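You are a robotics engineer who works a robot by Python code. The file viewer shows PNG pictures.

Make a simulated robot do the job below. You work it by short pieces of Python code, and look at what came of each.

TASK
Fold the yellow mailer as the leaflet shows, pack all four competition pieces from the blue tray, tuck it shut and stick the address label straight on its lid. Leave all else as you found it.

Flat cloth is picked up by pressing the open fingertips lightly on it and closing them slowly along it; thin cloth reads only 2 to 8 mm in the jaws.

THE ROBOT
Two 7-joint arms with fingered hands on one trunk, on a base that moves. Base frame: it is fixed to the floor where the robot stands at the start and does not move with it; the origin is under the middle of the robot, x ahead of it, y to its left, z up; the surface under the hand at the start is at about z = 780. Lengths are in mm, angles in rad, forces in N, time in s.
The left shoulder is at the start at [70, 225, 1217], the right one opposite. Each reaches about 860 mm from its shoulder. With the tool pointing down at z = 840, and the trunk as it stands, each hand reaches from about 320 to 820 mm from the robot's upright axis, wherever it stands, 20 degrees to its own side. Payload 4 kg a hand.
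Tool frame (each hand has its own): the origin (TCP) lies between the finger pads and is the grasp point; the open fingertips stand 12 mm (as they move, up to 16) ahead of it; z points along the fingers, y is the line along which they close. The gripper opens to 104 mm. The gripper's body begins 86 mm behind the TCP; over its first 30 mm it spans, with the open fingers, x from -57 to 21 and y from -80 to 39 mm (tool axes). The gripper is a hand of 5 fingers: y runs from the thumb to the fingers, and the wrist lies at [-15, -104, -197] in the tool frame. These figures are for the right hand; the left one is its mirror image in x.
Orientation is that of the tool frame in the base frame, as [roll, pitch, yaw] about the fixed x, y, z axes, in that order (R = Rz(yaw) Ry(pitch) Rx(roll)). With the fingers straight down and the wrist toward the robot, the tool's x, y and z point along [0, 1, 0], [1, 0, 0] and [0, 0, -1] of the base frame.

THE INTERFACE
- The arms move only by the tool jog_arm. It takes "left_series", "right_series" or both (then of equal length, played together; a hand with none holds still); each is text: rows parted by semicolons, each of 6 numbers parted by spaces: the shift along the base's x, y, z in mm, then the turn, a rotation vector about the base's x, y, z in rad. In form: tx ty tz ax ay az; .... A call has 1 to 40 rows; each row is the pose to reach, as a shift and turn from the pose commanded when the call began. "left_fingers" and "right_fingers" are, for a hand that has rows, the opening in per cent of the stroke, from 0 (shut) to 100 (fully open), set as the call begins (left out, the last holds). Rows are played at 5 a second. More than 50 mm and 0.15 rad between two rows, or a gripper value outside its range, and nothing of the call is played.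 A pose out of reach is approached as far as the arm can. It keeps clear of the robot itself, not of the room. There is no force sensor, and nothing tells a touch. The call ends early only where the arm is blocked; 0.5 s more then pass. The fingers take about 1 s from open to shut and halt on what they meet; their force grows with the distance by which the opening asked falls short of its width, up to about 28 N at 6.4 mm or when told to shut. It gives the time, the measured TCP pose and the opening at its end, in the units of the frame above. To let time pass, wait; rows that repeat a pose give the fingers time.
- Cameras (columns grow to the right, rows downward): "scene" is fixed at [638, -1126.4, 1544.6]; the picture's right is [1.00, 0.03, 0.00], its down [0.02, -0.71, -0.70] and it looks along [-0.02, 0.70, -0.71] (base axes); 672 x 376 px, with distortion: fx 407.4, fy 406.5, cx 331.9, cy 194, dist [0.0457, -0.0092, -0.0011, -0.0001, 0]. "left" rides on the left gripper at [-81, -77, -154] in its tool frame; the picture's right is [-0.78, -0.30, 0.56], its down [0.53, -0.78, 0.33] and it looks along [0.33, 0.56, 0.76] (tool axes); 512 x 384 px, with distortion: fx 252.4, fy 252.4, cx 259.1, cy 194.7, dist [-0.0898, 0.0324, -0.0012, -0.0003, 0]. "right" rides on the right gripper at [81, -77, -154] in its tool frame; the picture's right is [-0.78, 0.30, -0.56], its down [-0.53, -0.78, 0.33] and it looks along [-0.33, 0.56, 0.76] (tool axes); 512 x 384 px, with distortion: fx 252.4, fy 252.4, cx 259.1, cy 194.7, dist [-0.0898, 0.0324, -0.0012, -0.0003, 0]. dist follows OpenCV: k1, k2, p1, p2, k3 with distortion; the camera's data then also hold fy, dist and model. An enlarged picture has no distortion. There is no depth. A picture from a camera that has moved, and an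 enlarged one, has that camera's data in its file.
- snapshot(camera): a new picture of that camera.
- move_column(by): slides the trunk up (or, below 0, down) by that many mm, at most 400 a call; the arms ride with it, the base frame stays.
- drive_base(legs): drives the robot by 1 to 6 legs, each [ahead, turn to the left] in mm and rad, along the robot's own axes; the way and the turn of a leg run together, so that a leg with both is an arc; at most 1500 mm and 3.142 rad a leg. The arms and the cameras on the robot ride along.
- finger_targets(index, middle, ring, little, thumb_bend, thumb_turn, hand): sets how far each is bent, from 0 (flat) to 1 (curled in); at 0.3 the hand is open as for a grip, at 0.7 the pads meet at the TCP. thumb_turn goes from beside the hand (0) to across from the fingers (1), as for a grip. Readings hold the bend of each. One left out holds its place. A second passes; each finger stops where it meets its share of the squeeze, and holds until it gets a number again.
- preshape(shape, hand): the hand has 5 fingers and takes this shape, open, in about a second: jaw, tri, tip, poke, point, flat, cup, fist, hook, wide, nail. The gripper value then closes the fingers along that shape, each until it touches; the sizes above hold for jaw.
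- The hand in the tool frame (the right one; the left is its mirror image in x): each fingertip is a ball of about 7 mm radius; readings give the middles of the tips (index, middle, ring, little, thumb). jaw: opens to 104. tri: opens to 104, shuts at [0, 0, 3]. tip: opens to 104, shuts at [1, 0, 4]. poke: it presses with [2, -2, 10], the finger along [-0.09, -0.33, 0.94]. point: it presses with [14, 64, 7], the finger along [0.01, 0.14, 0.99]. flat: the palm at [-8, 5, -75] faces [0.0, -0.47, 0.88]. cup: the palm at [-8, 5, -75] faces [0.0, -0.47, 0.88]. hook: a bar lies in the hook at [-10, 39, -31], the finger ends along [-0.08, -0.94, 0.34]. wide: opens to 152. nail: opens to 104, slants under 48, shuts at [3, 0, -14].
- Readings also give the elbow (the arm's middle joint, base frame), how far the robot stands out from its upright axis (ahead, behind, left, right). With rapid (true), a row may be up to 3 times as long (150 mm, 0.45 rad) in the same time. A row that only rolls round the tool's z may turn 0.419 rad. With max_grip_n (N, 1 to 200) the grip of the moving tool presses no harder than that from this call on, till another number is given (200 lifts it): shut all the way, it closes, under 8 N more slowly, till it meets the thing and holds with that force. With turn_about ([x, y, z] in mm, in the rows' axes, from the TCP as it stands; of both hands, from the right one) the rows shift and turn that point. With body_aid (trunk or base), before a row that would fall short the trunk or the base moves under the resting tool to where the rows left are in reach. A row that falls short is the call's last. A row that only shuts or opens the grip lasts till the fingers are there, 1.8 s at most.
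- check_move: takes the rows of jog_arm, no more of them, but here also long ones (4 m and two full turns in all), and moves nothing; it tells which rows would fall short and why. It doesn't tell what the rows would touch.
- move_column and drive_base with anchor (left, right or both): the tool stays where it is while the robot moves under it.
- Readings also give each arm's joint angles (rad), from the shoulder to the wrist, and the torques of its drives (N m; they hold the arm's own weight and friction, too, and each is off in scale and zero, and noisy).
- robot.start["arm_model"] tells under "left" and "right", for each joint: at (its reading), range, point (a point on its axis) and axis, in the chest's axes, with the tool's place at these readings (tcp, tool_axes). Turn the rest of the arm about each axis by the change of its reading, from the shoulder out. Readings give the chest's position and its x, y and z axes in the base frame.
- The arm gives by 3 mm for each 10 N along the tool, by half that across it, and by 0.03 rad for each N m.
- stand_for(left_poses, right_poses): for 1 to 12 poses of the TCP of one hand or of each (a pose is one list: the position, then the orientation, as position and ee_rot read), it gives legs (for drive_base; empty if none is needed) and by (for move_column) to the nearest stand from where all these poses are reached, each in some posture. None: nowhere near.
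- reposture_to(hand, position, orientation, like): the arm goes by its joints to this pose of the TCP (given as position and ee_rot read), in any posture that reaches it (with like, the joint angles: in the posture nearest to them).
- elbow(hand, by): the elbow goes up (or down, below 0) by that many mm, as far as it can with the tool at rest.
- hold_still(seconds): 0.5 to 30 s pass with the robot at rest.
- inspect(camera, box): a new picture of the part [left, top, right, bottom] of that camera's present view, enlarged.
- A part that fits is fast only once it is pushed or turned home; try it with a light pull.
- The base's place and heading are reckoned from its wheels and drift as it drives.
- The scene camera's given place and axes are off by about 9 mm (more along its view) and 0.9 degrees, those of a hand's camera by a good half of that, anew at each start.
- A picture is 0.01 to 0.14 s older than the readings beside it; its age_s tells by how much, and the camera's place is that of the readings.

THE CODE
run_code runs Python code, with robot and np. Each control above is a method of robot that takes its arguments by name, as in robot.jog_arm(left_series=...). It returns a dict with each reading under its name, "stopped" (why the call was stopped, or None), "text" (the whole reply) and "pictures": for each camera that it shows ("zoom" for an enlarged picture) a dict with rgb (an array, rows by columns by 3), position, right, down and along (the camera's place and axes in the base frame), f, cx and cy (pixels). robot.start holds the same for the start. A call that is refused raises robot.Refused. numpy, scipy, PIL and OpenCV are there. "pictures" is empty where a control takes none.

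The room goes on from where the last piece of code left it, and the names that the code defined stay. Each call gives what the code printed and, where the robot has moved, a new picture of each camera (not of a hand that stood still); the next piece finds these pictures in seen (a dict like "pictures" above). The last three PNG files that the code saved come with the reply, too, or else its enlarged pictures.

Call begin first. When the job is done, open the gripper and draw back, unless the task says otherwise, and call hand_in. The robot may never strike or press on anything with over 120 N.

Request:
begin()

```text
The code runs in /workdir/runs/start0.
t: 0.0
left_position: [611.2, 17.0, 990.7]
left_ee_rot: [-3.141, -0.001, 1.57]
left_width: 103.7
left_shape: jaw
left_bend: [0.3, 0.3, 0.3, 0.3, 0.3, 0.97]
left_fingertips: [[-5.8, 58.4, 3.0], [10.7, 58.5, 3.9], [28.0, 60.6, 0.2], [43.1, 56.5, -18.7], [-0.1, -59.1, 2.3]]
left_joint angles: [0.944, 0.12, -0.792, 1.588, 0.297, -1.712, 0.799]
left_joint torques: [16.69, -3.61, 5.34, 5.28, -0.11, 0.62, -0.06]
left_elbow: [343.5, 249.7, 1036.8]
right_position: [450.3, -425.8, 1034.8]
right_ee_rot: [3.141, 0.001, 1.572]
right_width: 103.6
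right_shape: jaw
right_bend: [0.3, 0.3, 0.3, 0.3, 0.3, 0.97]
right_fingertips: [[6.9, 58.1, 3.0], [-11.2, 58.3, 3.6], [-28.4, 58.7, -0.7], [-43.2, 56.7, -18.9], [-0.3, -59.2, 2.0]]
right_joint angles: [-0.227, 2.536, -0.469, 2.114, 0.977, 0.024, 1.417]
right_joint torques: [8.05, 8.61, 1.86, -3.86, 0.0, 0.21, 0.08]
right_elbow: [150.6, -421.0, 1473.1]
trunk travel left (down, up): [-712.0, 228.0]
robot x, y, heading: [-0.7, 0.6, -0.003]
stands out: [687.0, 270.0, 321.0, 499.0]
chest position: [-0.2, -0.3, 1218.3]
chest axes: [[1.0, 0.0, -0.0002], [0.0, 1.0, 0.0001], [0.0002, -0.0001, 1.0]]
at 0 s; pictures: scene, right, left
```

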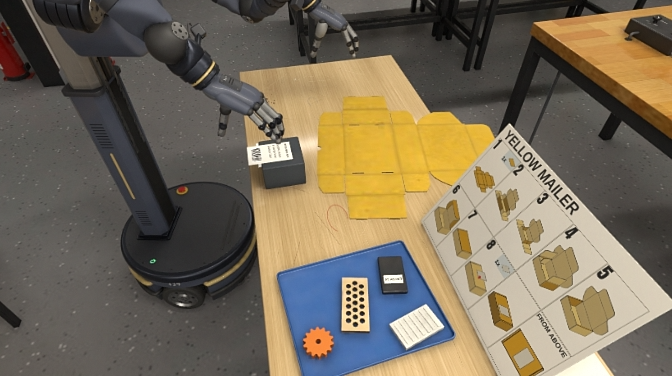

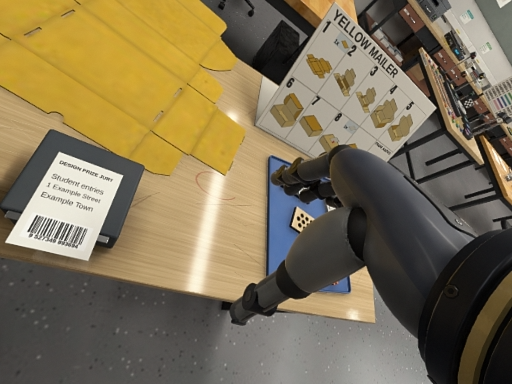

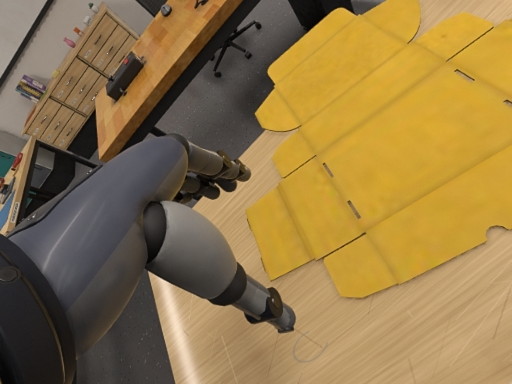

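```python
from PIL import Image
import os
print(os.getcwd())
def save(p,name,scale=1):
    im=Image.fromarray(p['rgb'])
    if scale!=1: im=im.resize((int(im.width*scale),int(im.height*scale)),Image.LANCZOS)
    im.save(name)
r=robot.inspect(camera='scene',box=[415,120,672,376]); save(r['pictures']['zoom'],'z1.png'); print(r['text']); print({k:v for k,v in r['pictures']['zoom'].items() if k!='rgb'}, r['pictures']['zoom']['rgb'].shape)
r=robot.inspect(camera='scene',box=[300,80,510,230]); save(r['pictures']['zoom'],'z2.png')
r=robot.inspect(camera='right',box=[250,0,440,165]); save(r['pictures']['zoom'],'z3.png')
print(robot.start.keys())
print(robot.start['arm_model'])
for k,v in robot.start['pictures'].items(): print(k,{a:b for a,b in v.items() if a!='rgb'})
```

```text
/workdir/runs/start0
1.48 times; it has an f, cx and cy of its own
{'position': array([  638. , -1126.4,  1544.6]), 'right': array([0.9996, 0.0265, 0.    ]), 'down': array([ 0.0189, -0.7101, -0.7038]), 'along': array([-0.0187,  0.7036, -0.7104]), 'f': 604.0, 'cx': 162.9, 'cy': 109.4, 'age_s': 0.054} (378, 672, 3)
dict_keys(['stopped', 'text', 't', 'left_position', 'left_ee_rot', 'left_width', 'left_shape', 'left_bend', 'left_fingertips', 'left_joint angles', 'left_joint torques', 'left_elbow', 'right_position', 'right_ee_rot', 'right_width', 'right_shape', 'right_bend', 'right_fingertips', 'right_joint angles', 'right_joint torques', 'right_elbow', 'trunk travel left (down, up)', 'robot x, y, heading', 'stands out', 'chest position', 'chest axes', 'pictures', 'arm_model'])
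{'left': {'at': [0.9444, 0.12043, -0.79325, 1.58842, 0.29723, -1.71252, 0.79954], 'range': [[-1.15192, 2.96706], [-0.40143, 2.56563], [-2.56563, 2.56563], [0.03491, 2.51327], [-2.86234, 2.86234], [-2.00713, 2.00713], [-3.00197, 3.00197]], 'point': [[69.8, 155.2, 0.1], [69.8, 225.2, 0.0], [149.4, 237.1, -57.6], [344.9, 250.7, -181.6], [407.4, 182.5, -140.6], [505.7, 32.9, -29.2], [538.8, 32.9, -73.1]], 'axis': [[0.0, -1.0, 0.0001], [0.586, 0.0001, 0.8103], [-0.8044, -0.1201, 0.5818], [-0.3493, -0.6966, -0.6267], [-0.4663, 0.7094, -0.5286], [-0.572, -0.6975, -0.4316], [-0.6022, -0.0002, 0.7983]], 'slides': [False, False, False, False, False, False, False], 'tcp': [610.2, 17.9, -226.4], 'tool_axes': [[-0.0007, 1.0, -0.0003], [1.0, 0.0007, 0.0005], [0.0005, -0.0003, -1.0]]}, 'right': {'at': [-0.22742, 2.53614, -0.46914, 2.11377, 0.97808, 0.02478, 1.41633], 'range': [[-1.15192, 2.96706], [-0.40143, 2.56563], [-2.56563, 2.56563], [0.03491, 2.51327], [-2.86234, 2.86234], [-2.00713, 2.00713], [-3.00197, 3.00197]], 'point': [[69.8, -154.8, 0.1], [69.8, -224.8, 0.1], [88.1, -281.2, 79.4], [147.2, -420.0, 255.5], [218.1, -436.0, 185.1], [344.3, -441.2, 16.3], [377.4, -441.2, -27.6]], 'axis': [[0.0, -1.0, 0.0001], [-0.9743, 0.0, 0.2253], [0.1853, -0.569, 0.8012], [0.5548, 0.7335, 0.3926], [0.5987, -0.0244, -0.8006], [0.7891, -0.1537, 0.5948], [0.6019, 0.0, -0.7986]], 'slides': [False, False, False, False, False, False, False], 'tcp': [448.8, -426.2, -180.9], 'tool_axes': [[-0.0001, 1.0, 0.0], [1.0, 0.0001, 0.0001], [0.0001, 0.0, -1.0]]}}
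scene {'position': array([  638. , -1126.4,  1544.6]), 'right': array([0.9996, 0.0265, 0.    ]), 'down': array([ 0.0189, -0.7101, -0.7038]), 'along': array([-0.0187,  0.7036, -0.7104]), 'f': 407.4, 'cx': 331.9, 'cy': 194.0, 'fy': 406.5, 'dist': array([ 0.0457, -0.0092, -0.0011, -0.0001,  0.    ]), 'model': 'radial', 'age_s': 0.054}
right {'position': array([ 372.4, -345.9, 1189.8]), 'right': array([ 0.2966, -0.7769,  0.5554]), 'down': array([-0.7768, -0.5345, -0.3329]), 'along': array([ 0.5554, -0.3327, -0.762 ]), 'f': 252.4, 'cx': 259.1, 'cy': 194.7, 'fy': 252.4, 'dist': array([-0.0898,  0.0324, -0.0012, -0.0003,  0.    ]), 'model': 'radial', 'age_s': 0.035}
left {'position': array([ 533.6,  -63.8, 1144.5]), 'right': array([-0.2945, -0.7772, -0.5562]), 'down': array([-0.7767,  0.5336, -0.3345]), 'along': array([ 0.5568,  0.3336, -0.7608]), 'f': 252.4, 'cx': 259.1, 'cy': 194.7, 'fy': 252.4, 'dist': array([-0.0898,  0.0324, -0.0012, -0.0003,  0.    ]), 'model': 'radial', 'age_s': 0.038}
at 0 s; pictures: z1.png, z2.png, z3.png
```

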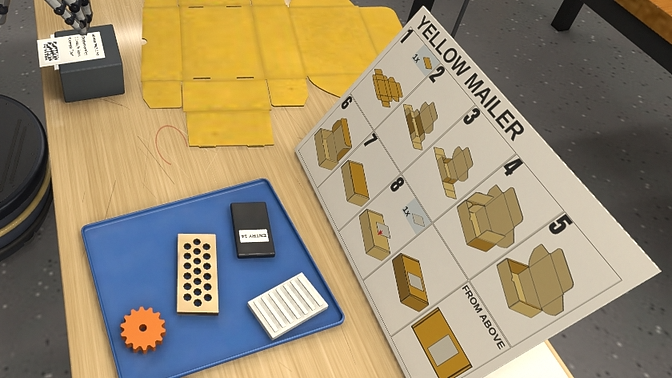

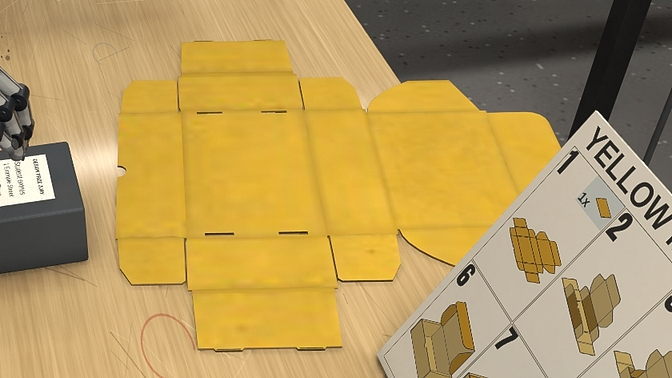

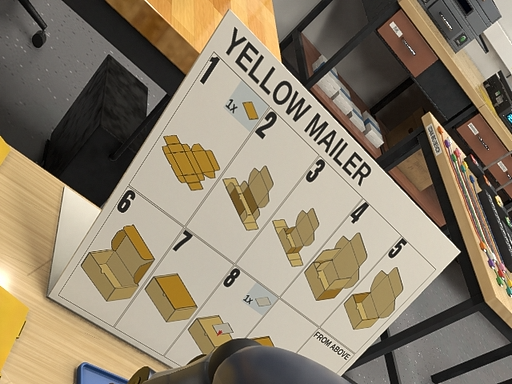

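```python
def zoom(cam,box,name=None,scale=1):
    r=robot.inspect(camera=cam,box=box); p=r['pictures']['zoom']
    if name: save(p,name,scale)
    return p
zoom('right',[295,45,375,110],'z1.png',1.7)
zoom('right',[340,75,430,145],'z2.png',1.7)
zoom('right',[265,90,365,165],'z3.png',1.7)
```

```text
at 0 s; pictures: z1.png, z2.png, z3.png
```

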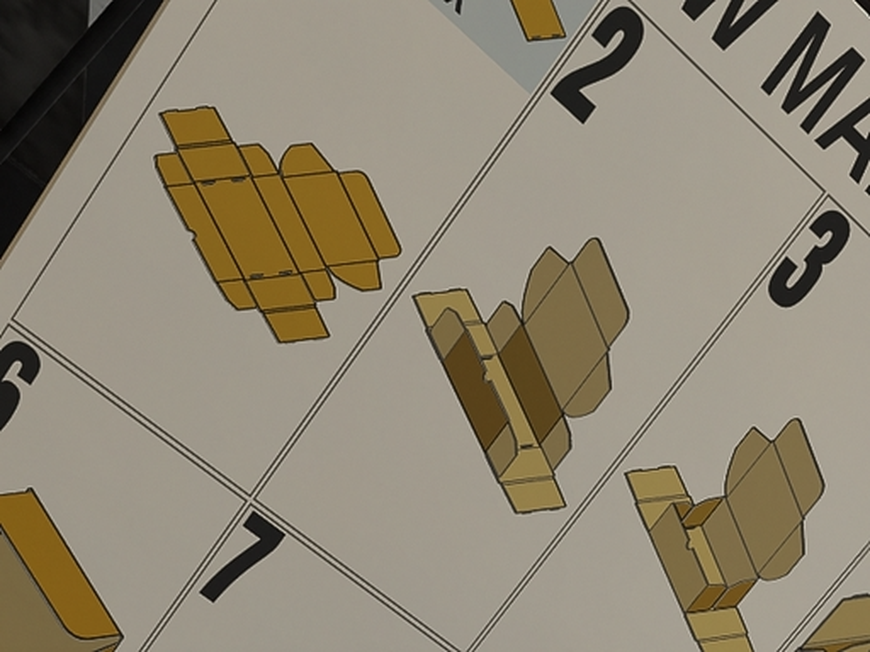

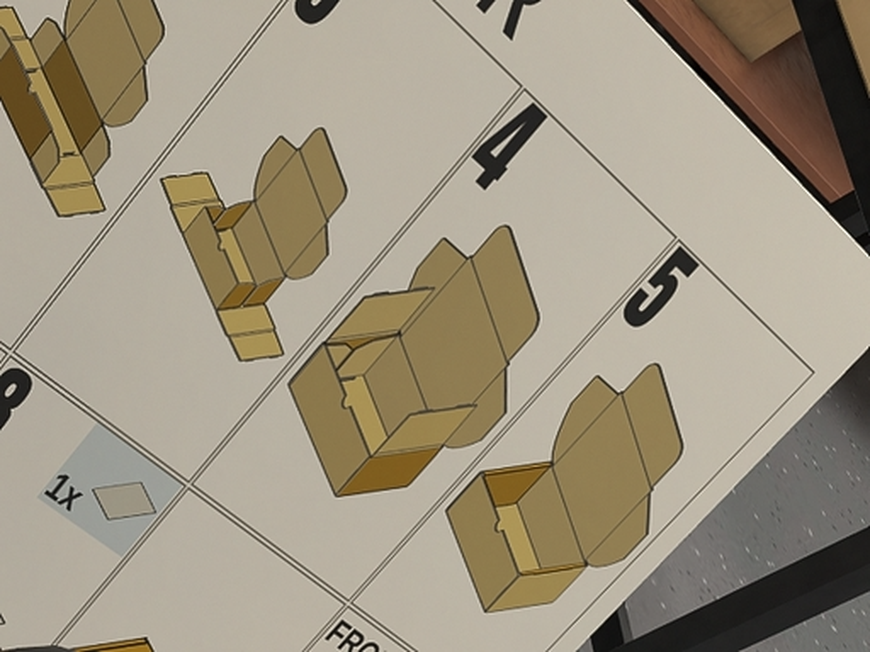

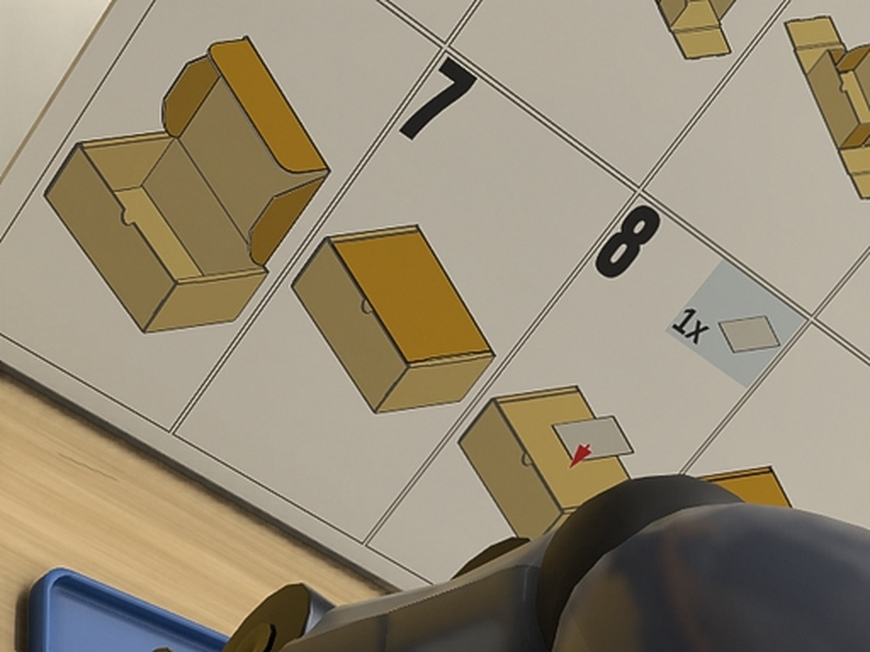

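```python
zoom('scene',[520,225,630,345],'z1.png',1.7)
zoom('scene',[465,160,565,260],'z2.png',1.7)
zoom('scene',[425,190,560,376],'z3.png',1.7)
```

```text
at 0 s; pictures: z1.png, z2.png, z3.png
```

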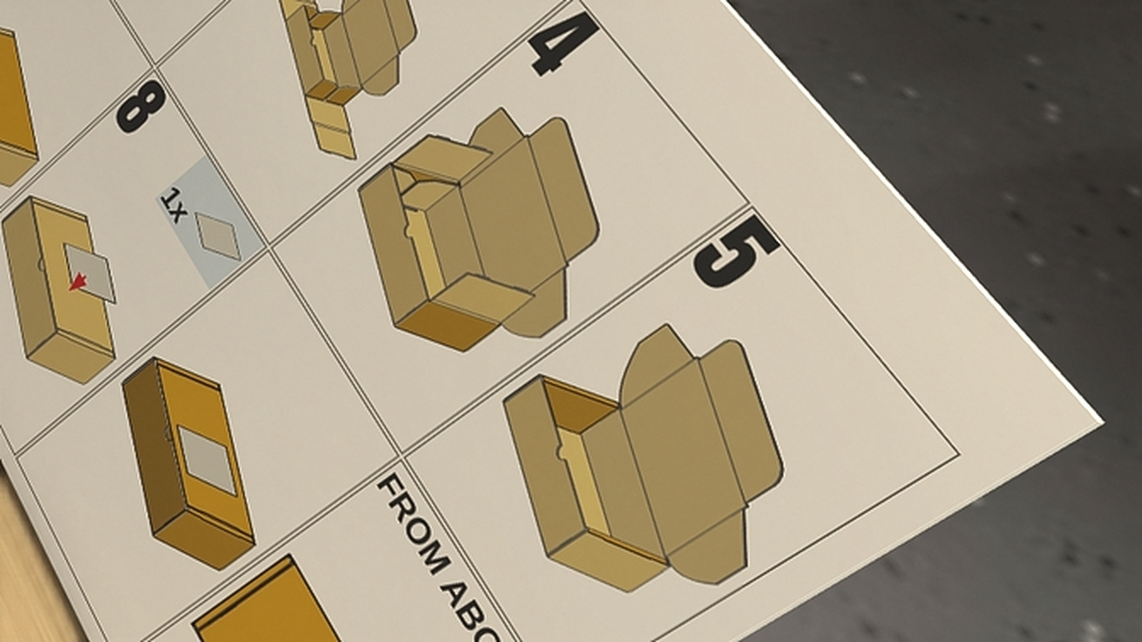

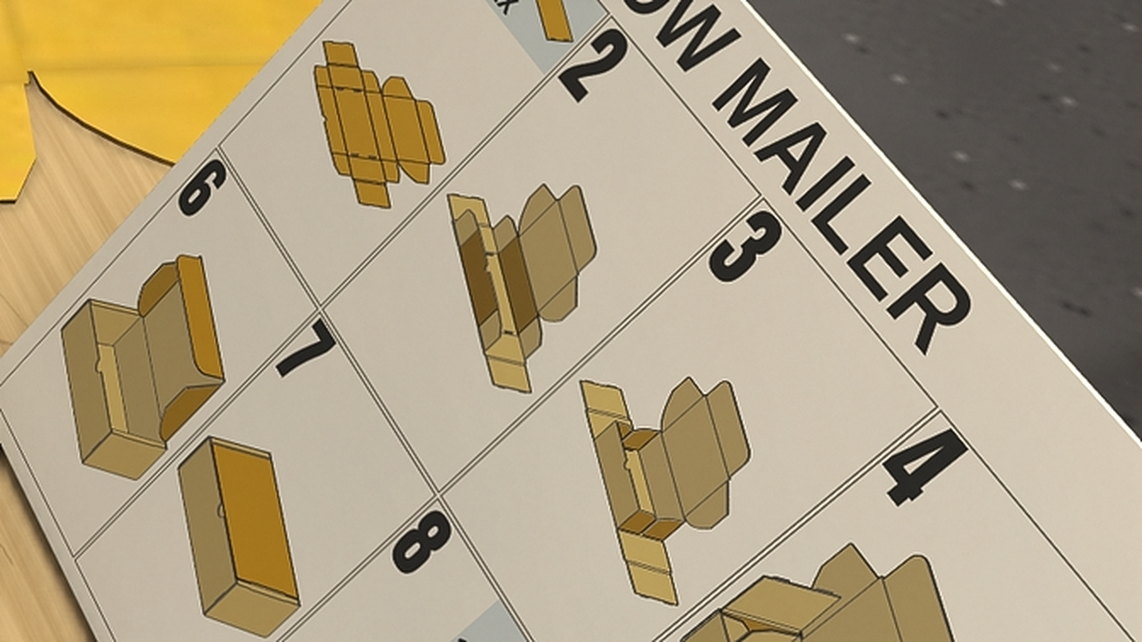

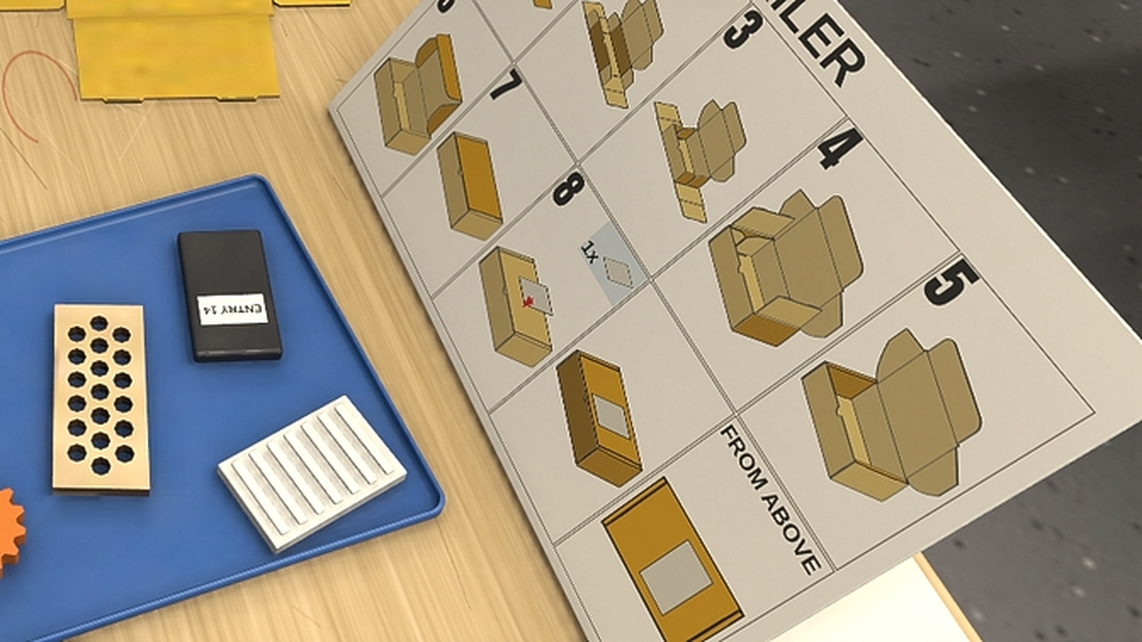

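```python
import time, cv2
from scipy.spatial.transform import Rotation as Rot
np.set_printoptions(precision=1,suppress=True,linewidth=160)
def proj(p,P):
    P=np.asarray(P,float); sh=P.shape[:-1]; P=P.reshape(-1,3)
    d=P-p['position']
    x=d@p['right']; y=d@p['down']; z=d@p['along']
    z=np.where(z<1,1e-3,z)
    x=x/z;y=y/z
    if 'dist' in p and p['dist'] is not None:
        k1,k2,p1,p2,k3=p['dist']; r2=x*x+y*y
        r2c=np.minimum(r2,3)
        f=1+k1*r2c+k2*r2c**2+k3*r2c**3
        x,y=x*f+2*p1*x*y+p2*(r2+2*x*x), y*f+p1*(r2+2*y*y)+2*p2*x*y
    return np.stack([p['cx']+p['f']*x,p['cy']+p.get('fy',p['f'])*y],-1).reshape(sh+(2,))
def ray(p,uv):
    x=(uv[0]-p['cx'])/p['f']; y=(uv[1]-p['cy'])/p.get('fy',p['f'])
    if 'dist' in p and p['dist'] is not None:
        K=np.eye(3); q=cv2.undistortPointsIter(np.array([[[x,y]]],float),K,np.array(p['dist'],float),None,None,(3,50,1e-9)); x,y=q[0,0]
    d=p['along']+x*p['right']+y*p['down']; return d/np.linalg.norm(d)
def onz(p,uv,z=780):
    d=ray(p,uv); return p['position']+d*(z-p['position'][2])/d[2]
def rect(p,x0,x1,y0,y1,z=780,s=1.5,name=None,grid=50):
    # image: up = +x, left = +y
    xs=np.arange(x1,x0,-1/s); ys=np.arange(y1,y0,-1/s)
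    X,Y=np.meshgrid(xs,ys,indexing='ij')
    uv=proj(p,np.stack([X,Y,np.full_like(X,z)],-1)).astype(np.float32)
    im=cv2.remap(p['rgb'],uv[...,0],uv[...,1],cv2.INTER_CUBIC)
    if grid:
        ov=im.copy()
        for x in range(int(np.ceil(x0/grid))*grid,int(x1)+1,grid):
            r=int(round((x1-x)*s)); cv2.line(ov,(0,r),(im.shape[1],r),(0,0,255),1); cv2.putText(im,str(x),(2,r-2),0,0.4,(255,0,0),1);cv2.putText(ov,str(x),(2,r-2),0,0.4,(255,0,0),1)
        for y in range(int(np.ceil(y0/grid))*grid,int(y1)+1,grid):
            c=int(round((y1-y)*s)); cv2.line(ov,(c,0),(c,im.shape[0]),(0,0,255),1); cv2.putText(im,str(y),(c+2,12),0,0.4,(255,0,0),1);cv2.putText(ov,str(y),(c+2,12),0,0.4,(255,0,0),1)
        im=cv2.addWeighted(im,0.7,ov,0.3,0)
    if name: Image.fromarray(im).save(name)
    return im
S=robot.start['pictures']
rect(S['scene'],350,1150,-900,400,s=0.9,name='a.png')
rect(S['left'],450,1150,-400,300,s=1.4,name='b.png')
rect(S['right'],350,1150,-500,200,s=1.3,name='c.png')
```

```text
at 0 s; pictures: a.png, b.png, c.png
```

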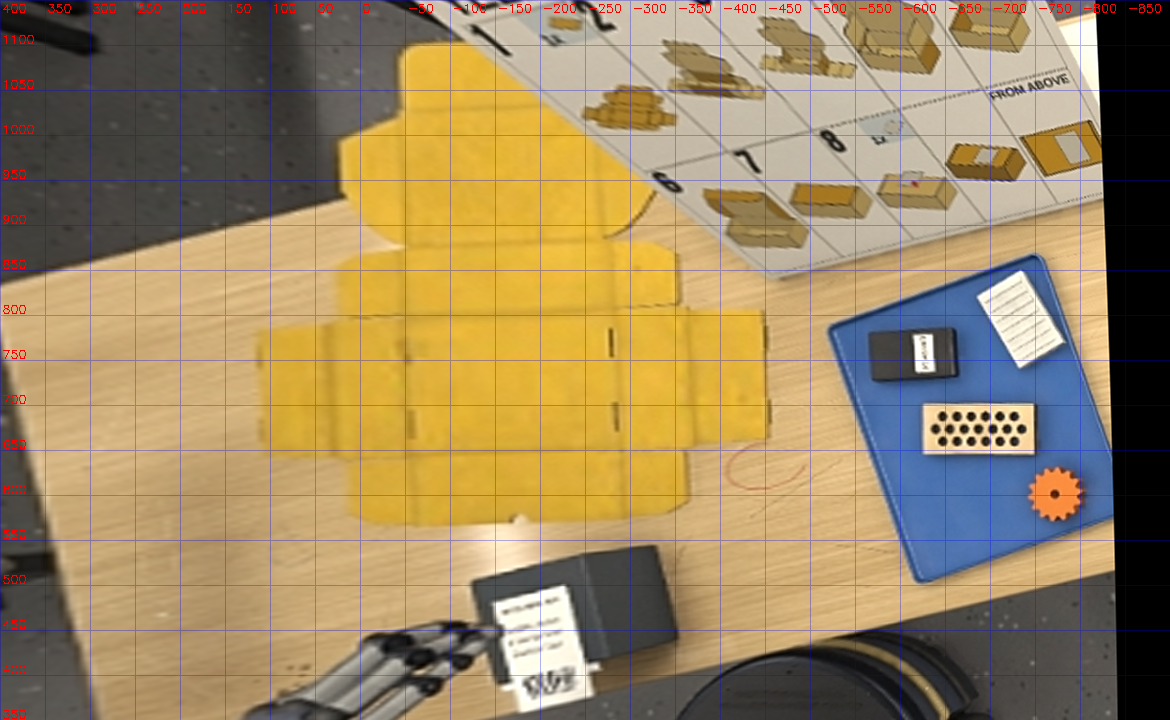

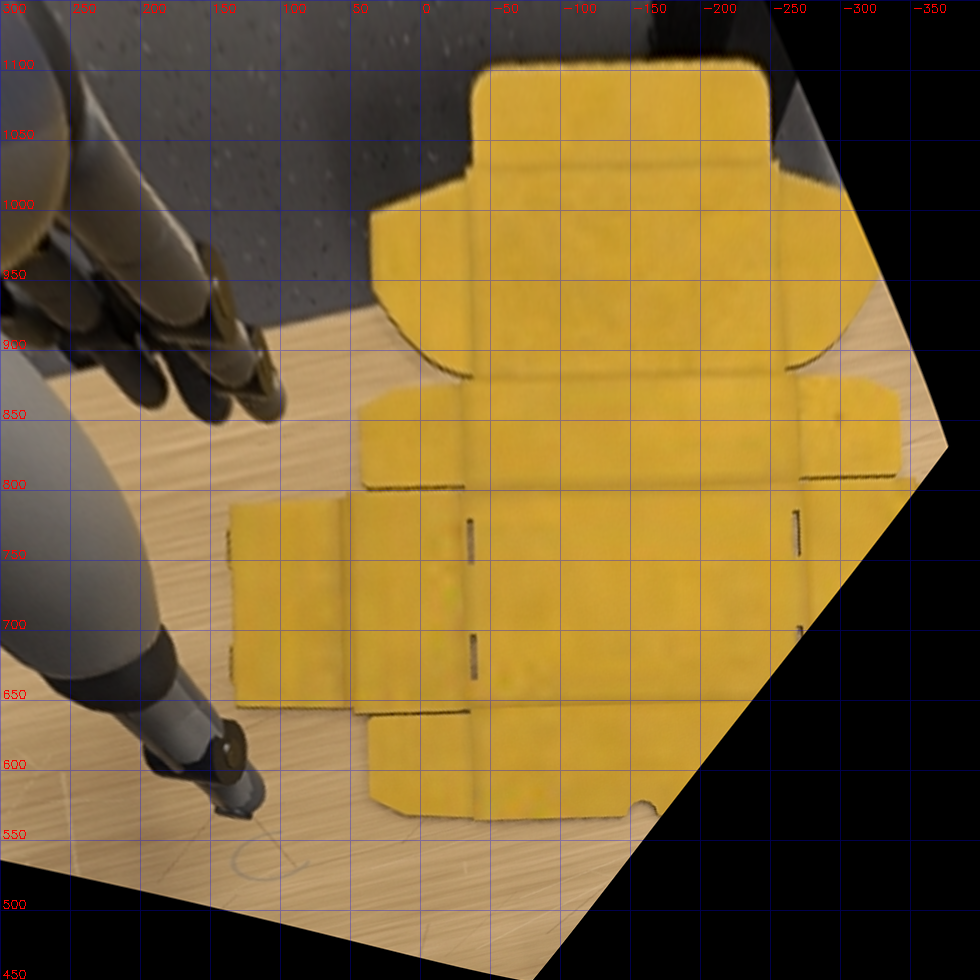

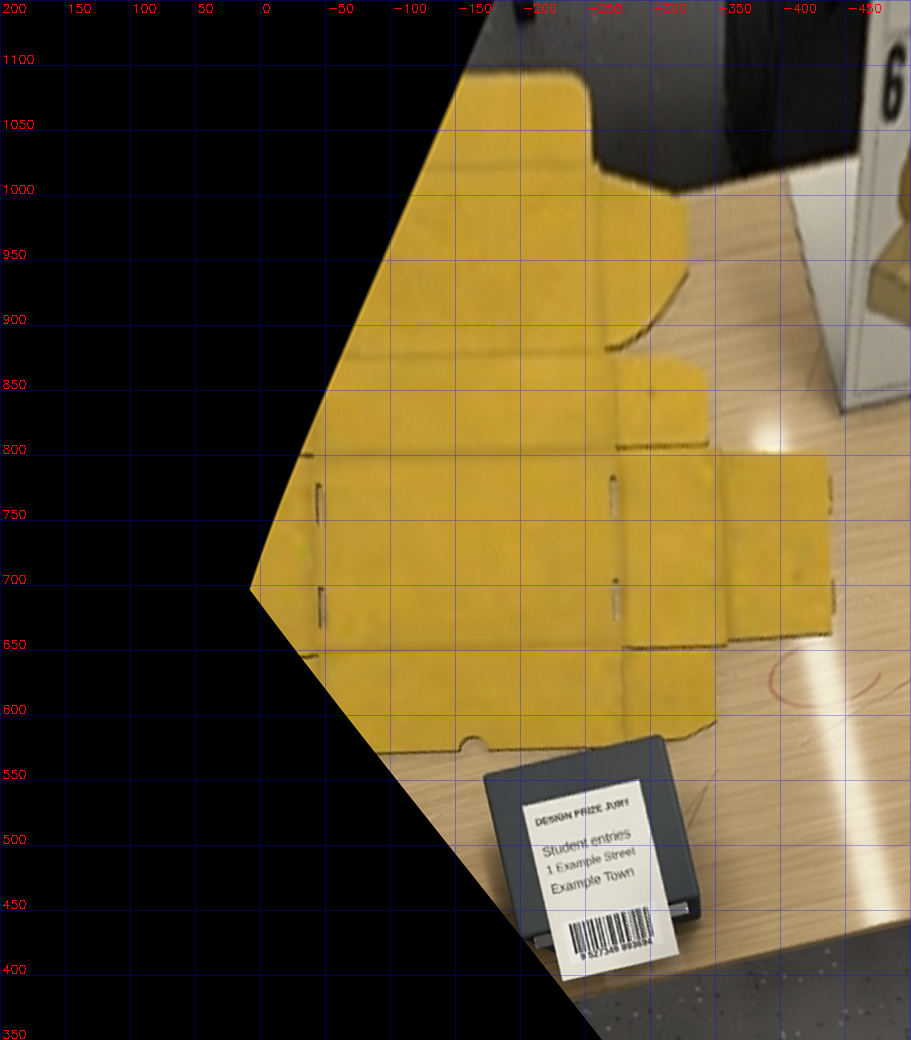

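```python
from scipy.spatial.transform import Slerp
last=dict(robot.start)
def Rof(e): return Rot.from_euler('xyz',e).as_matrix()
def rv(v): return Rot.from_rotvec(v).as_matrix()
def Rz(d): return rv([0,0,np.radians(d)])
def Ry(d): return rv([0,np.radians(d),0])
def Rx(d): return rv([np.radians(d),0,0])
R0=np.array([[0,1,0],[1,0,0],[0,0,-1.]])
def meas(h,r=None):
    r=r or last
    return np.array(r[h+'_position'],float),Rof(r[h+'_ee_rot'])
cmd={h:meas(h) for h in('left','right')}
def upd(r):
    for k,v in r.items():
        if k!='pictures': last[k]=v
    return r
def tips(h):
    p,R=meas(h); return p+np.array(last[h+'_fingertips'])@R.T
zoom('left',[230,150,400,310],'z1.png',2)
zoom('left',[230,240,330,350],'z2.png',2)
zoom('scene',[190,60,320,200],'z3.png',1.6)
```

```text
at 0 s; pictures: z1.png, z2.png, z3.png
```

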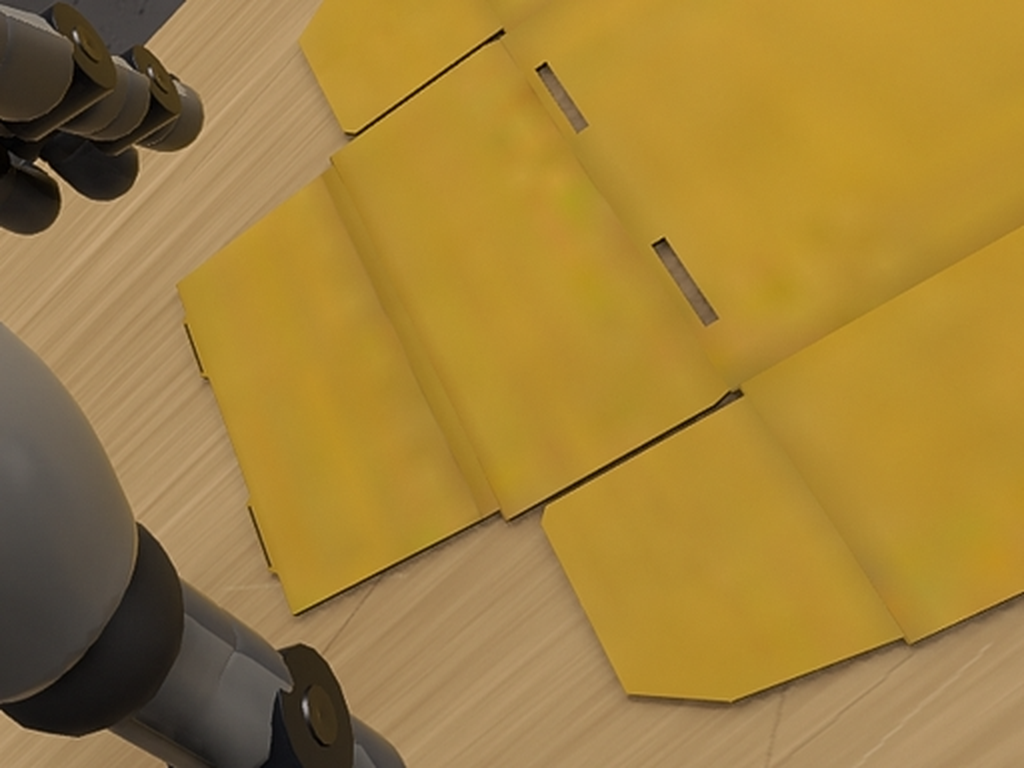

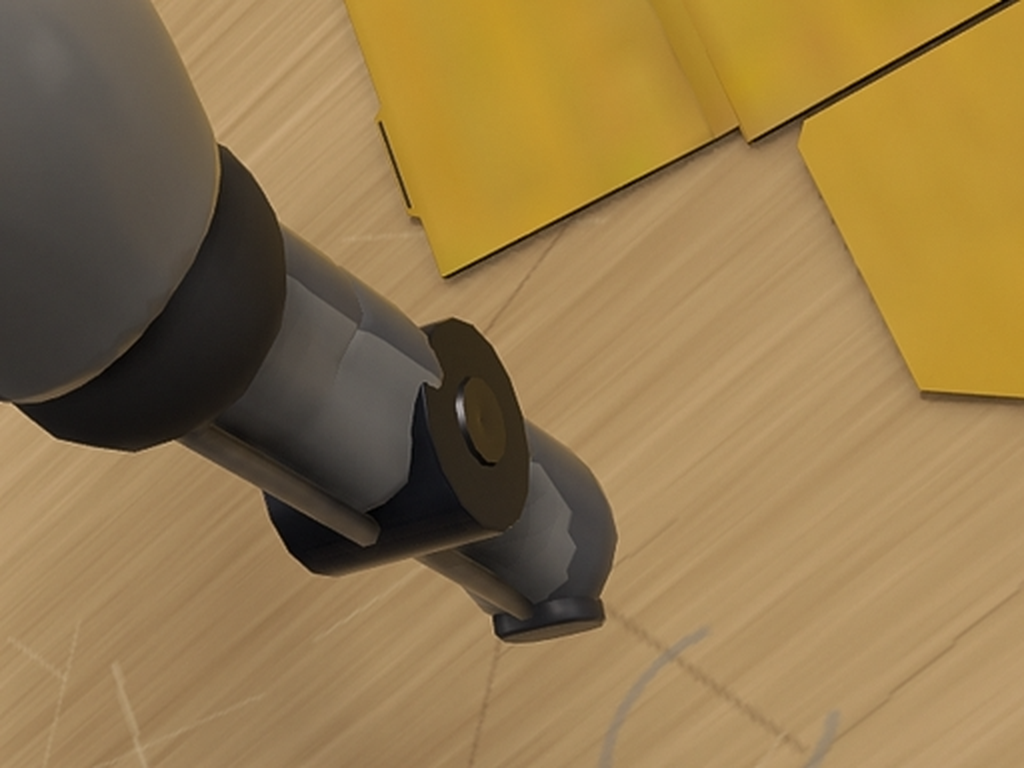

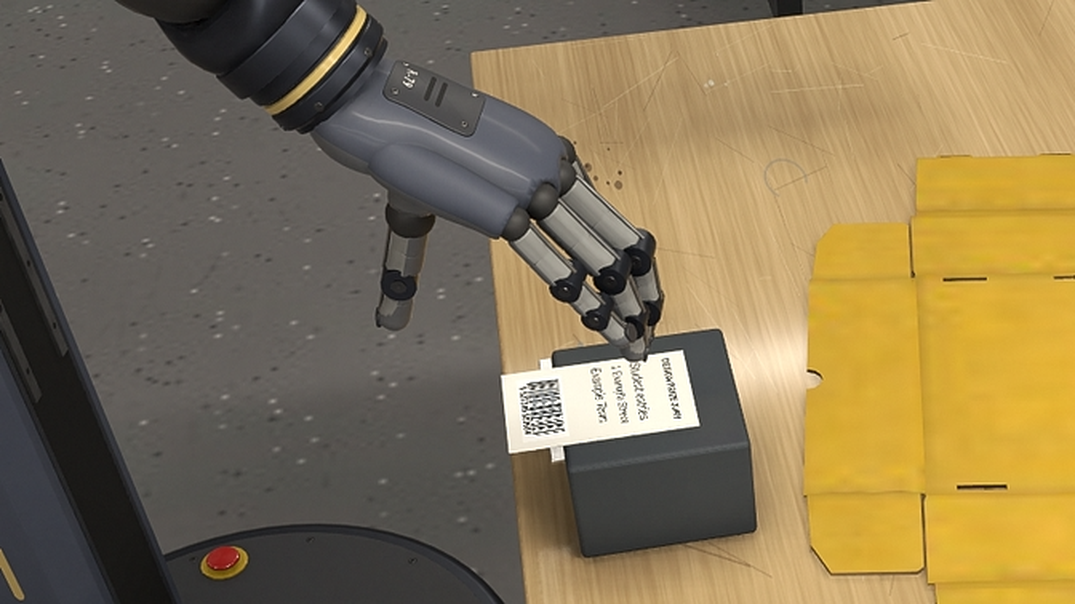

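```python
def ang(Ra,Rb): return np.linalg.norm(Rot.from_matrix(Rb@Ra.T).as_rotvec())
def interp(a,b,t):
    w=Rot.from_matrix(b[1]@a[1].T).as_rotvec()
    return a[0]+(b[0]-a[0])*t, rv(w*t)@a[1]
def norm_wps(h,w):
    if w is None: return None
    if isinstance(w,tuple): w=[w]
    out=[];cur=cmd[h]
    for p,R in w:
        cur=(cur[0] if p is None else np.array(p,float), cur[1] if R is None else R); out.append(cur)
    return out
def mkrows(W,step,astep,hold):
    rows={h:[] for h in W}; cur={h:cmd[h] for h in W}
    N=max(len(w) for w in W.values())
    for i in range(N):
        tg={h:W[h][min(i,len(W[h])-1)] for h in W}
        n=max(1,max(int(np.ceil(max(np.linalg.norm(tg[h][0]-cur[h][0])/step,ang(cur[h][1],tg[h][1])/astep)-1e-6)) for h in W))
        for h in W:
            rows[h]+=[interp(cur[h],tg[h],(k+1)/n) for k in range(n)]
        cur=tg
    for h in W: rows[h]+=[rows[h][-1]]*hold
    return rows
def ser(h,rows):
    p0,Rr=cmd[h]
    return '; '.join('%.2f %.2f %.2f %.5f %.5f %.5f'%(*(p-p0),*Rot.from_matrix(R@Rr.T).as_rotvec()) for p,R in rows)
def err(h):
    p,R=meas(h); return p-cmd[h][0], np.degrees(Rot.from_matrix(R@cmd[h][1].T).as_rotvec())
def go(left=None,right=None,lf=None,rf=None,step=30,astep=0.1,hold=0,quiet=False,**kw):
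    W={h:norm_wps(h,w) for h,w in(('left',left),('right',right)) if w is not None}
    rows=mkrows(W,step,astep,hold); n=len(next(iter(rows.values())))
    for i in range(0,n,40):
        a=dict(kw)
        for h in W: a[h+'_series']=ser(h,rows[h][i:i+40])
        if i==0:
            if lf is not None: a['left_fingers']=lf
            if rf is not None: a['right_fingers']=rf
        r=upd(robot.jog_arm(**a))
        for h in W: cmd[h]=rows[h][i:i+40][-1]
        if r['stopped']:
            print('STOPPED:',r['stopped']); print(r['text'][:500])
            for h in W:
                print(h,'wanted',cmd[h][0],'is',meas(h)[0]); cmd[h]=meas(h)
            raise RuntimeError('stopped')
    if not quiet:
        for h in W: print(h,'at',meas(h)[0],'err',*err(h),'w',last[h+'_width'],'elbow',last[h+'_elbow'])
    return r
def chk(left=None,right=None):
    W={h:norm_wps(h,w) for h,w in(('left',left),('right',right)) if w is not None}
    r=robot.check_move(**{h+'_series':ser(h,W[h]) for h in W}); return r['text']
def snap(cam,name=None,scale=1):
    r=robot.snapshot(camera=cam); p=r['pictures'][cam]
    if name: save(p,name,scale)
    return p
print(chk(left=([640,60,1000],Rz(-30)@R0)))
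print(chk(right=([640,-400,1000],Rz(20)@R0)))
r=go(left=([620,60,1000],Rz(-20)@R0))
print(r['text']); print(r['pictures'].keys())
```

```text
every row is in reach
left fingertips at the last pose, as now bent (base frame): [[686.0, 27.0, 997.0], [696.0, 41.0, 996.0], [705.0, 55.0, 1000.0], [710.0, 70.0, 1019.0], [588.0, 90.0, 998.0]]
every row is in reach
right fingertips at the last pose, as now bent (base frame): [[691.0, -375.0, 998.0], [698.0, -391.0, 997.0], [704.0, -407.0, 1001.0], [707.0, -422.0, 1020.0], [583.0, -421.0, 999.0]]
left at [619.   61.1 999.8] err [-1.   1.1 -0.2] [ 0.  -0.1  0.2] w 103.7 elbow [342.6, 314.3, 1052.3]
t: 1.4
left_position: [619.0, 61.1, 999.8]
left_ee_rot: [3.14, -0.001, 1.225]
left_width: 103.7
left_shape: jaw
left_bend: [0.3, 0.3, 0.3, 0.3, 0.3, 0.97]
left_fingertips: [[-5.8, 58.4, 3.0], [10.7, 58.5, 3.9], [28.0, 60.6, 0.2], [43.1, 56.5, -18.7], [-0.1, -59.1, 2.3]]
left_joint angles: [0.972, 0.314, -0.759, 1.623, 0.62, -1.529, 0.463]
left_joint torques: [17.45, -2.26, 6.22, 5.08, 0.03, 0.74, 0.0]
left_elbow: [342.6, 314.3, 1052.3]
right_position: [450.5, -426.0, 1034.4]
right_ee_rot: [3.141, 0.001, 1.572]
right_width: 103.6
right_shape: jaw
right_bend: [0.3, 0.3, 0.3, 0.3, 0.3, 0.97]
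right_fingertips: [[6.9, 58.1, 3.0], [-11.2, 58.3, 3.6], [-28.4, 58.7, -0.7], [-43.2, 56.7, -18.9], [-0.3, -59.2, 2.0]]
right_joint angles: [-0.229, 2.532, -0.468, 2.114, 0.977, 0.023, 1.415]
right_joint torques: [8.27, 9.16, 1.98, -3.53, -0.01, 0.12, 0.09]
right_elbow: [148.7, -421.8, 1467.4]
left joints allow a turn about the tool's z of: [1.92, -1.047]
trunk travel left (down, up): [-712.0, 228.0]
robot x, y, heading: [-0.7, 0.6, -0.003]
stands out: [697.0, 270.0, 390.0, 499.0]
chest position: [-0.2, -0.5, 1218.8]
chest axes: [[1.0, 0.0, -0.0001], [0.0, 1.0, 0.0003], [0.0001, -0.0003, 1.0]]
dict_keys([])
at 1 s; pictures: scene, left
```

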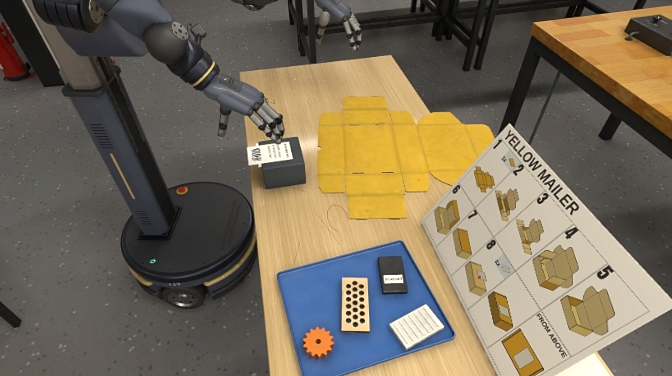

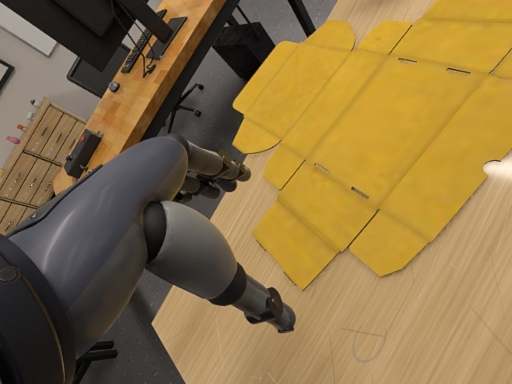

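```python
CAL={c:np.zeros(6) for c in('left','right','scene')}
def fix(p,cam,c=None):
    c=CAL[cam] if c is None else c
    Rm=np.stack([p['right'],p['down'],p['along']],1)
    U,_,Vt=np.linalg.svd(Rm); Rm=U@Vt
    q=dict(p); q['position']=p['position']+Rm@c[:3]; Rn=Rm@rv(c[3:])
    q['right'],q['down'],q['along']=Rn[:,0],Rn[:,1],Rn[:,2]; return q
SZ={'scene':(672,376),'left':(512,384),'right':(512,384)}
def zoomat(cam,P,mag=4,name=None,scale=1,base=None):
    b=base if base is not None else snap(cam)
    u,v=proj(fix(b,cam),P); W,H=SZ[cam]; w,h=W/mag/2,H/mag/2
    if not(0<u<W and 0<v<H): return None
    u=np.clip(u,w,W-w); v=np.clip(v,h,H-h)
    return zoom(cam,[float(u-w),float(v-h),float(u+w),float(v+h)],name,scale)
def yellow(rgb):
    hsv=cv2.cvtColor(rgb,cv2.COLOR_RGB2HSV)
    return (hsv[...,1]>150)&(hsv[...,0]>15)&(hsv[...,0]<32)&(hsv[...,2]>100)
slots0=np.array([[763,-39,783],[682,-41,783],[769,-271,783],[689,-273,783.]])
def findslot(p,cam,P):
    m=(~yellow(p['rgb'])).astype(np.uint8)
    m=cv2.morphologyEx(m,cv2.MORPH_OPEN,np.ones((2,2),np.uint8)) if False else m
    n,lab,st,cen=cv2.connectedComponentsWithStats(m)
    best=None;q=fix(p,cam)
    for i in range(1,n):
        x,y,w,h,a=st[i]
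        if a<25 or x==0 or y==0 or x+w>=m.shape[1] or y+h>=m.shape[0]: continue
        Q=onz(q,cen[i],783); d=np.linalg.norm(Q-P)
        if d>25: continue
        ys,xs=np.nonzero(lab==i); pts=np.array([onz(q,(a_,b_),783) for a_,b_ in zip(xs[::max(1,a//150)],ys[::max(1,a//150)])])
        L=np.ptp(pts[:,0]); Wd=np.ptp(pts[:,1])
        if 26<L<38 and Wd<10 and(best is None or d<best[0]): best=(d,cen[i],Q,L,Wd)
    return best
OBS=[]
def collect(cam):
    b=snap(cam)
    for i,P in enumerate(slots0):
        z=zoomat(cam,P,5,base=b)
        if z is None: continue
        f=findslot(z,cam,P)
        if f: OBS.append((cam,i,{k:v for k,v in z.items() if k!='rgb'},f[1])); print(cam,i,f[2],round(f[3],1),round(f[4],1))
collect('left');collect('right');collect('scene')
```

```text
left 0 [759.2 -36.8 783. ] 32.0 5.3
left 1 [677.7 -39.2 783. ] 32.1 5.8
left 2 [ 764.5 -266.   783. ] 31.2 6.1
left 3 [ 683.4 -268.7  783. ] 31.6 5.8
right 0 [759.6 -48.3 783. ] 31.7 5.2
right 1 [680.5 -50.  783. ] 31.0 5.3
right 2 [ 764.9 -273.   783. ] 31.4 5.6
right 3 [ 685.9 -275.3  783. ] 31.9 5.9
scene 0 [759.7 -59.3 783. ] 31.6 5.3
scene 1 [680.3 -63.8 783. ] 30.9 5.0
scene 2 [ 769.4 -284.2  783. ] 32.2 6.5
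scene 3 [ 687.6 -288.5  783. ] 32.1 6.2
at 1 s; pictures: 030_zoom.png, 031_zoom.png, 032_zoom.png
```

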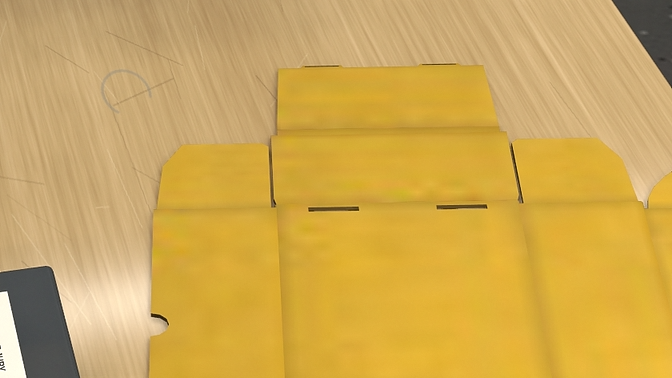

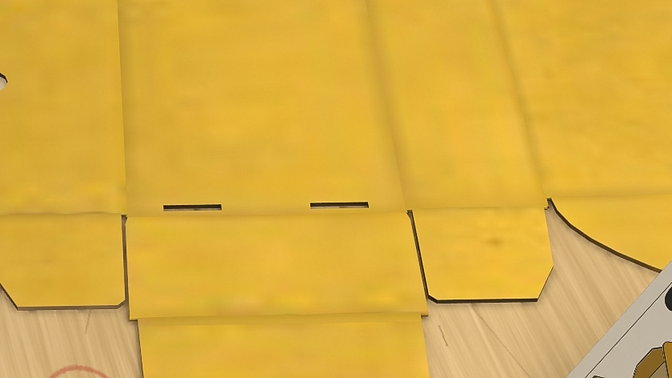

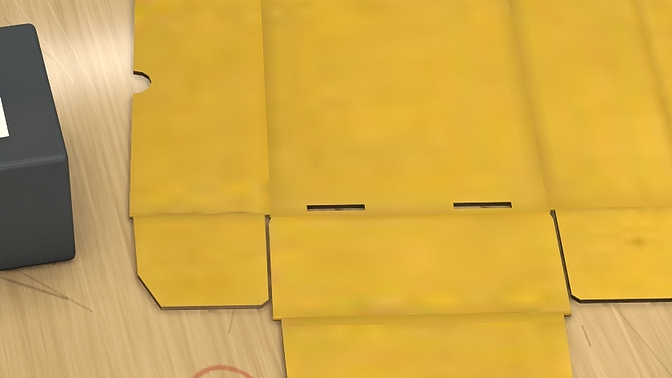

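```python
LP=[([660,-20,900],R0),([700,40,900],Rz(-45)@R0),([640,-60,930],Rz(20)@Ry(15)@R0),([700,-60,1000],Rx(20)@Ry(20)@R0),([720,30,950],Rz(-30)@Rx(-15)@R0),([600,-80,900],Rz(35)@R0)]
for p in LP:
    t=chk(left=p).split('\n')[0]; print(t)
    if 'every row' not in t: continue
    go(left=p,hold=2); collect('left')
go(left=([620,150,980],Rz(-20)@R0))
snap('scene','a.png')
```

```text
every row is in reach
left at [658.8 -19.8 900.7] err [-1.2  0.2  0.7] [-0.1 -0.2  0.2] w 103.6 elbow [339.1, 213.2, 1032.3]
left 0 [762.4 -35.4 783. ] 32.1 5.0
left 1 [680.1 -37.5 783. ] 32.8 5.3
left 2 [ 767.2 -266.9  783. ] 32.1 5.2
every row is in reach
left at [698.3  41.3 901.4] err [-1.7  1.3  1.4] [-0.3 -0.1  0.3] w 103.6 elbow [361.6, 264.4, 1063.9]
left 0 [759.5 -37.9 783. ] 32.5 5.4
left 1 [677.3 -40.2 783. ] 32.5 5.1
left 2 [ 764.6 -267.3  783. ] 32.0 6.1
left 3 [ 683.1 -269.9  783. ] 32.4 6.1
every row is in reach
left at [640.1 -59.3 930. ] err [0.1 0.7 0. ] [-0.   0.1  0.1] w 103.6 elbow [378.7, 167.5, 1115.0]
left 0 [761.5 -34.4 783. ] 32.2 4.7
left 1 [680.  -36.3 783. ] 32.4 5.1
left 2 [ 767.6 -265.   783. ] 32.6 5.4
left hand would fall short: row 1 (row 1: joint 2 at its end (1 is at the shoulder); short by 51.0 mm and 0.262 rad; no clear posture reaches the last pose from here; it does with the base 200.0 mm ahead and 0.0 to the left; it does with the tool turned by [0.0, -0.489, -0.175] rad about the base axes; with body_aid the robot looks for a place from which the rows are in reach)
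every row is in reach
left at [720.9  29.3 949.5] err [ 0.9 -0.7 -0.5] [ 0.  -0.2  0.2] w 103.6 elbow [383.0, 268.0, 1110.7]
left 0 [760.  -36.3 783. ] 32.5 5.9
left 1 [677.9 -38.6 783. ] 32.6 5.6
left 2 [ 765.5 -266.5  783. ] 31.6 5.7
left 3 [ 683.9 -269.1  783. ] 32.6 6.2
every row is in reach
left at [598.7 -80.2 901.2] err [-1.3 -0.2  1.2] [ 0.  -0.2  0.1] w 103.6 elbow [371.8, 152.7, 1103.7]
left 0 [761.4 -32.8 783. ] 32.2 4.9
left 1 [679.8 -34.6 783. ] 32.3 4.9
left at [620.2 151.9 979.3] err [ 0.2  1.9 -0.7] [-0.  -0.3  0. ] w 103.6 elbow [316.9, 432.6, 1155.3]
at 17 s; pictures: scene, left, a.png
```

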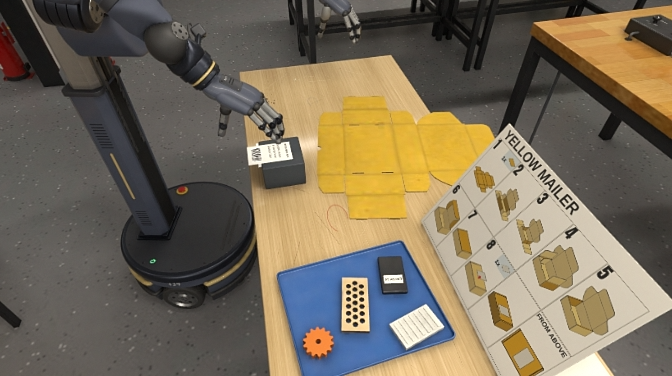

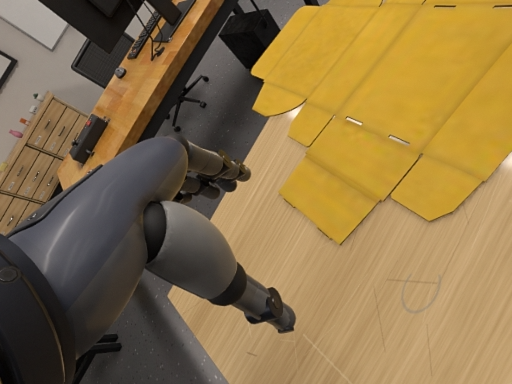

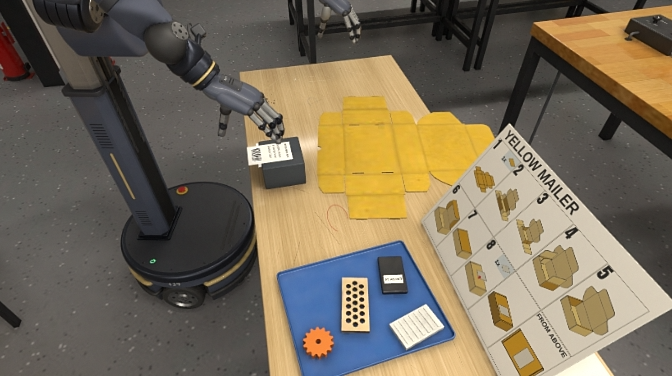

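```python
from scipy.optimize import least_squares
AM=robot.start['arm_model']
def fk(h,q,chest=None):
    m=AM[h]; R=np.eye(3); t=np.zeros(3); pts=[]
    for i in range(7):
        pt=R@np.array(m['point'][i])+t; ax=R@np.array(m['axis'][i]); pts.append(pt)
        Ri=rv(ax/np.linalg.norm(ax)*(q[i]-m['at'][i])); R=Ri@R; t=Ri@(t-pt)+pt
    p=R@np.array(m['tcp'])+t; Rt=R@np.array(m['tool_axes']).T
    if chest is None: chest=(np.array(last['chest position']),np.array(last['chest axes']).T)
    c,Rc=chest
    return Rc@p+c,Rc@Rt,np.array(pts)@Rc.T+c
def ik(h,p,R,q0,chest=None,w=2.):
    rg=np.array(AM[h]['range']); q0=np.clip(q0,rg[:,0]+.03,rg[:,1]-.03)
    def f(q):
        a,b,_=fk(h,q,chest); return np.r_[a-p,300*Rot.from_matrix(b@R.T).as_rotvec(),w*(q-q0)]
    s=least_squares(f,q0,bounds=(rg[:,0]+.02,rg[:,1]-.02)); return s.x,np.linalg.norm(s.fun[:6])
ql=np.array(last['left_joint angles']); print(fk('left',ql)[0],meas('left')[0])
import itertools
pl,Rl,ptl=fk('left',ql); M=np.diag([1,-1,1.])
best=[]
for s in itertools.product([1,-1],repeat=4):
    q=ql.copy(); q[[2,4,5,6]]*=s
    a,b,pt=fk('right',q); best.append((np.linalg.norm(pt-ptl@M)+np.linalg.norm(a-M@pl),s))
print(sorted(best)[:3])
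with np.printoptions(precision=3): print(ql,last['right_joint angles']); print(ptl)
```

```text
[618.9 151.4 980.5] [620.2 151.9 979.3]
[(np.float64(1.624267800040062), (1, 1, 1, 1)), (np.float64(46.97544160795027), (1, 1, 1, -1)), (np.float64(206.19315759785223), (1, -1, -1, 1))]
[ 1.311  0.74  -1.333  1.677  1.018 -1.105  0.634] [-0.229, 2.534, -0.468, 2.114, 0.991, 0.024, 1.401]
[[  69.2    154.8   1217.786]
 [  69.233  224.8   1217.692]
 [ 139.853  291.545 1198.892]
 [ 318.654  432.953 1156.287]
 [ 395.24   366.96  1160.527]
 [ 524.727  201.407 1177.202]
 [ 556.071  190.066 1133.478]]
at 17 s; pictures: none, as the robot has not moved
```

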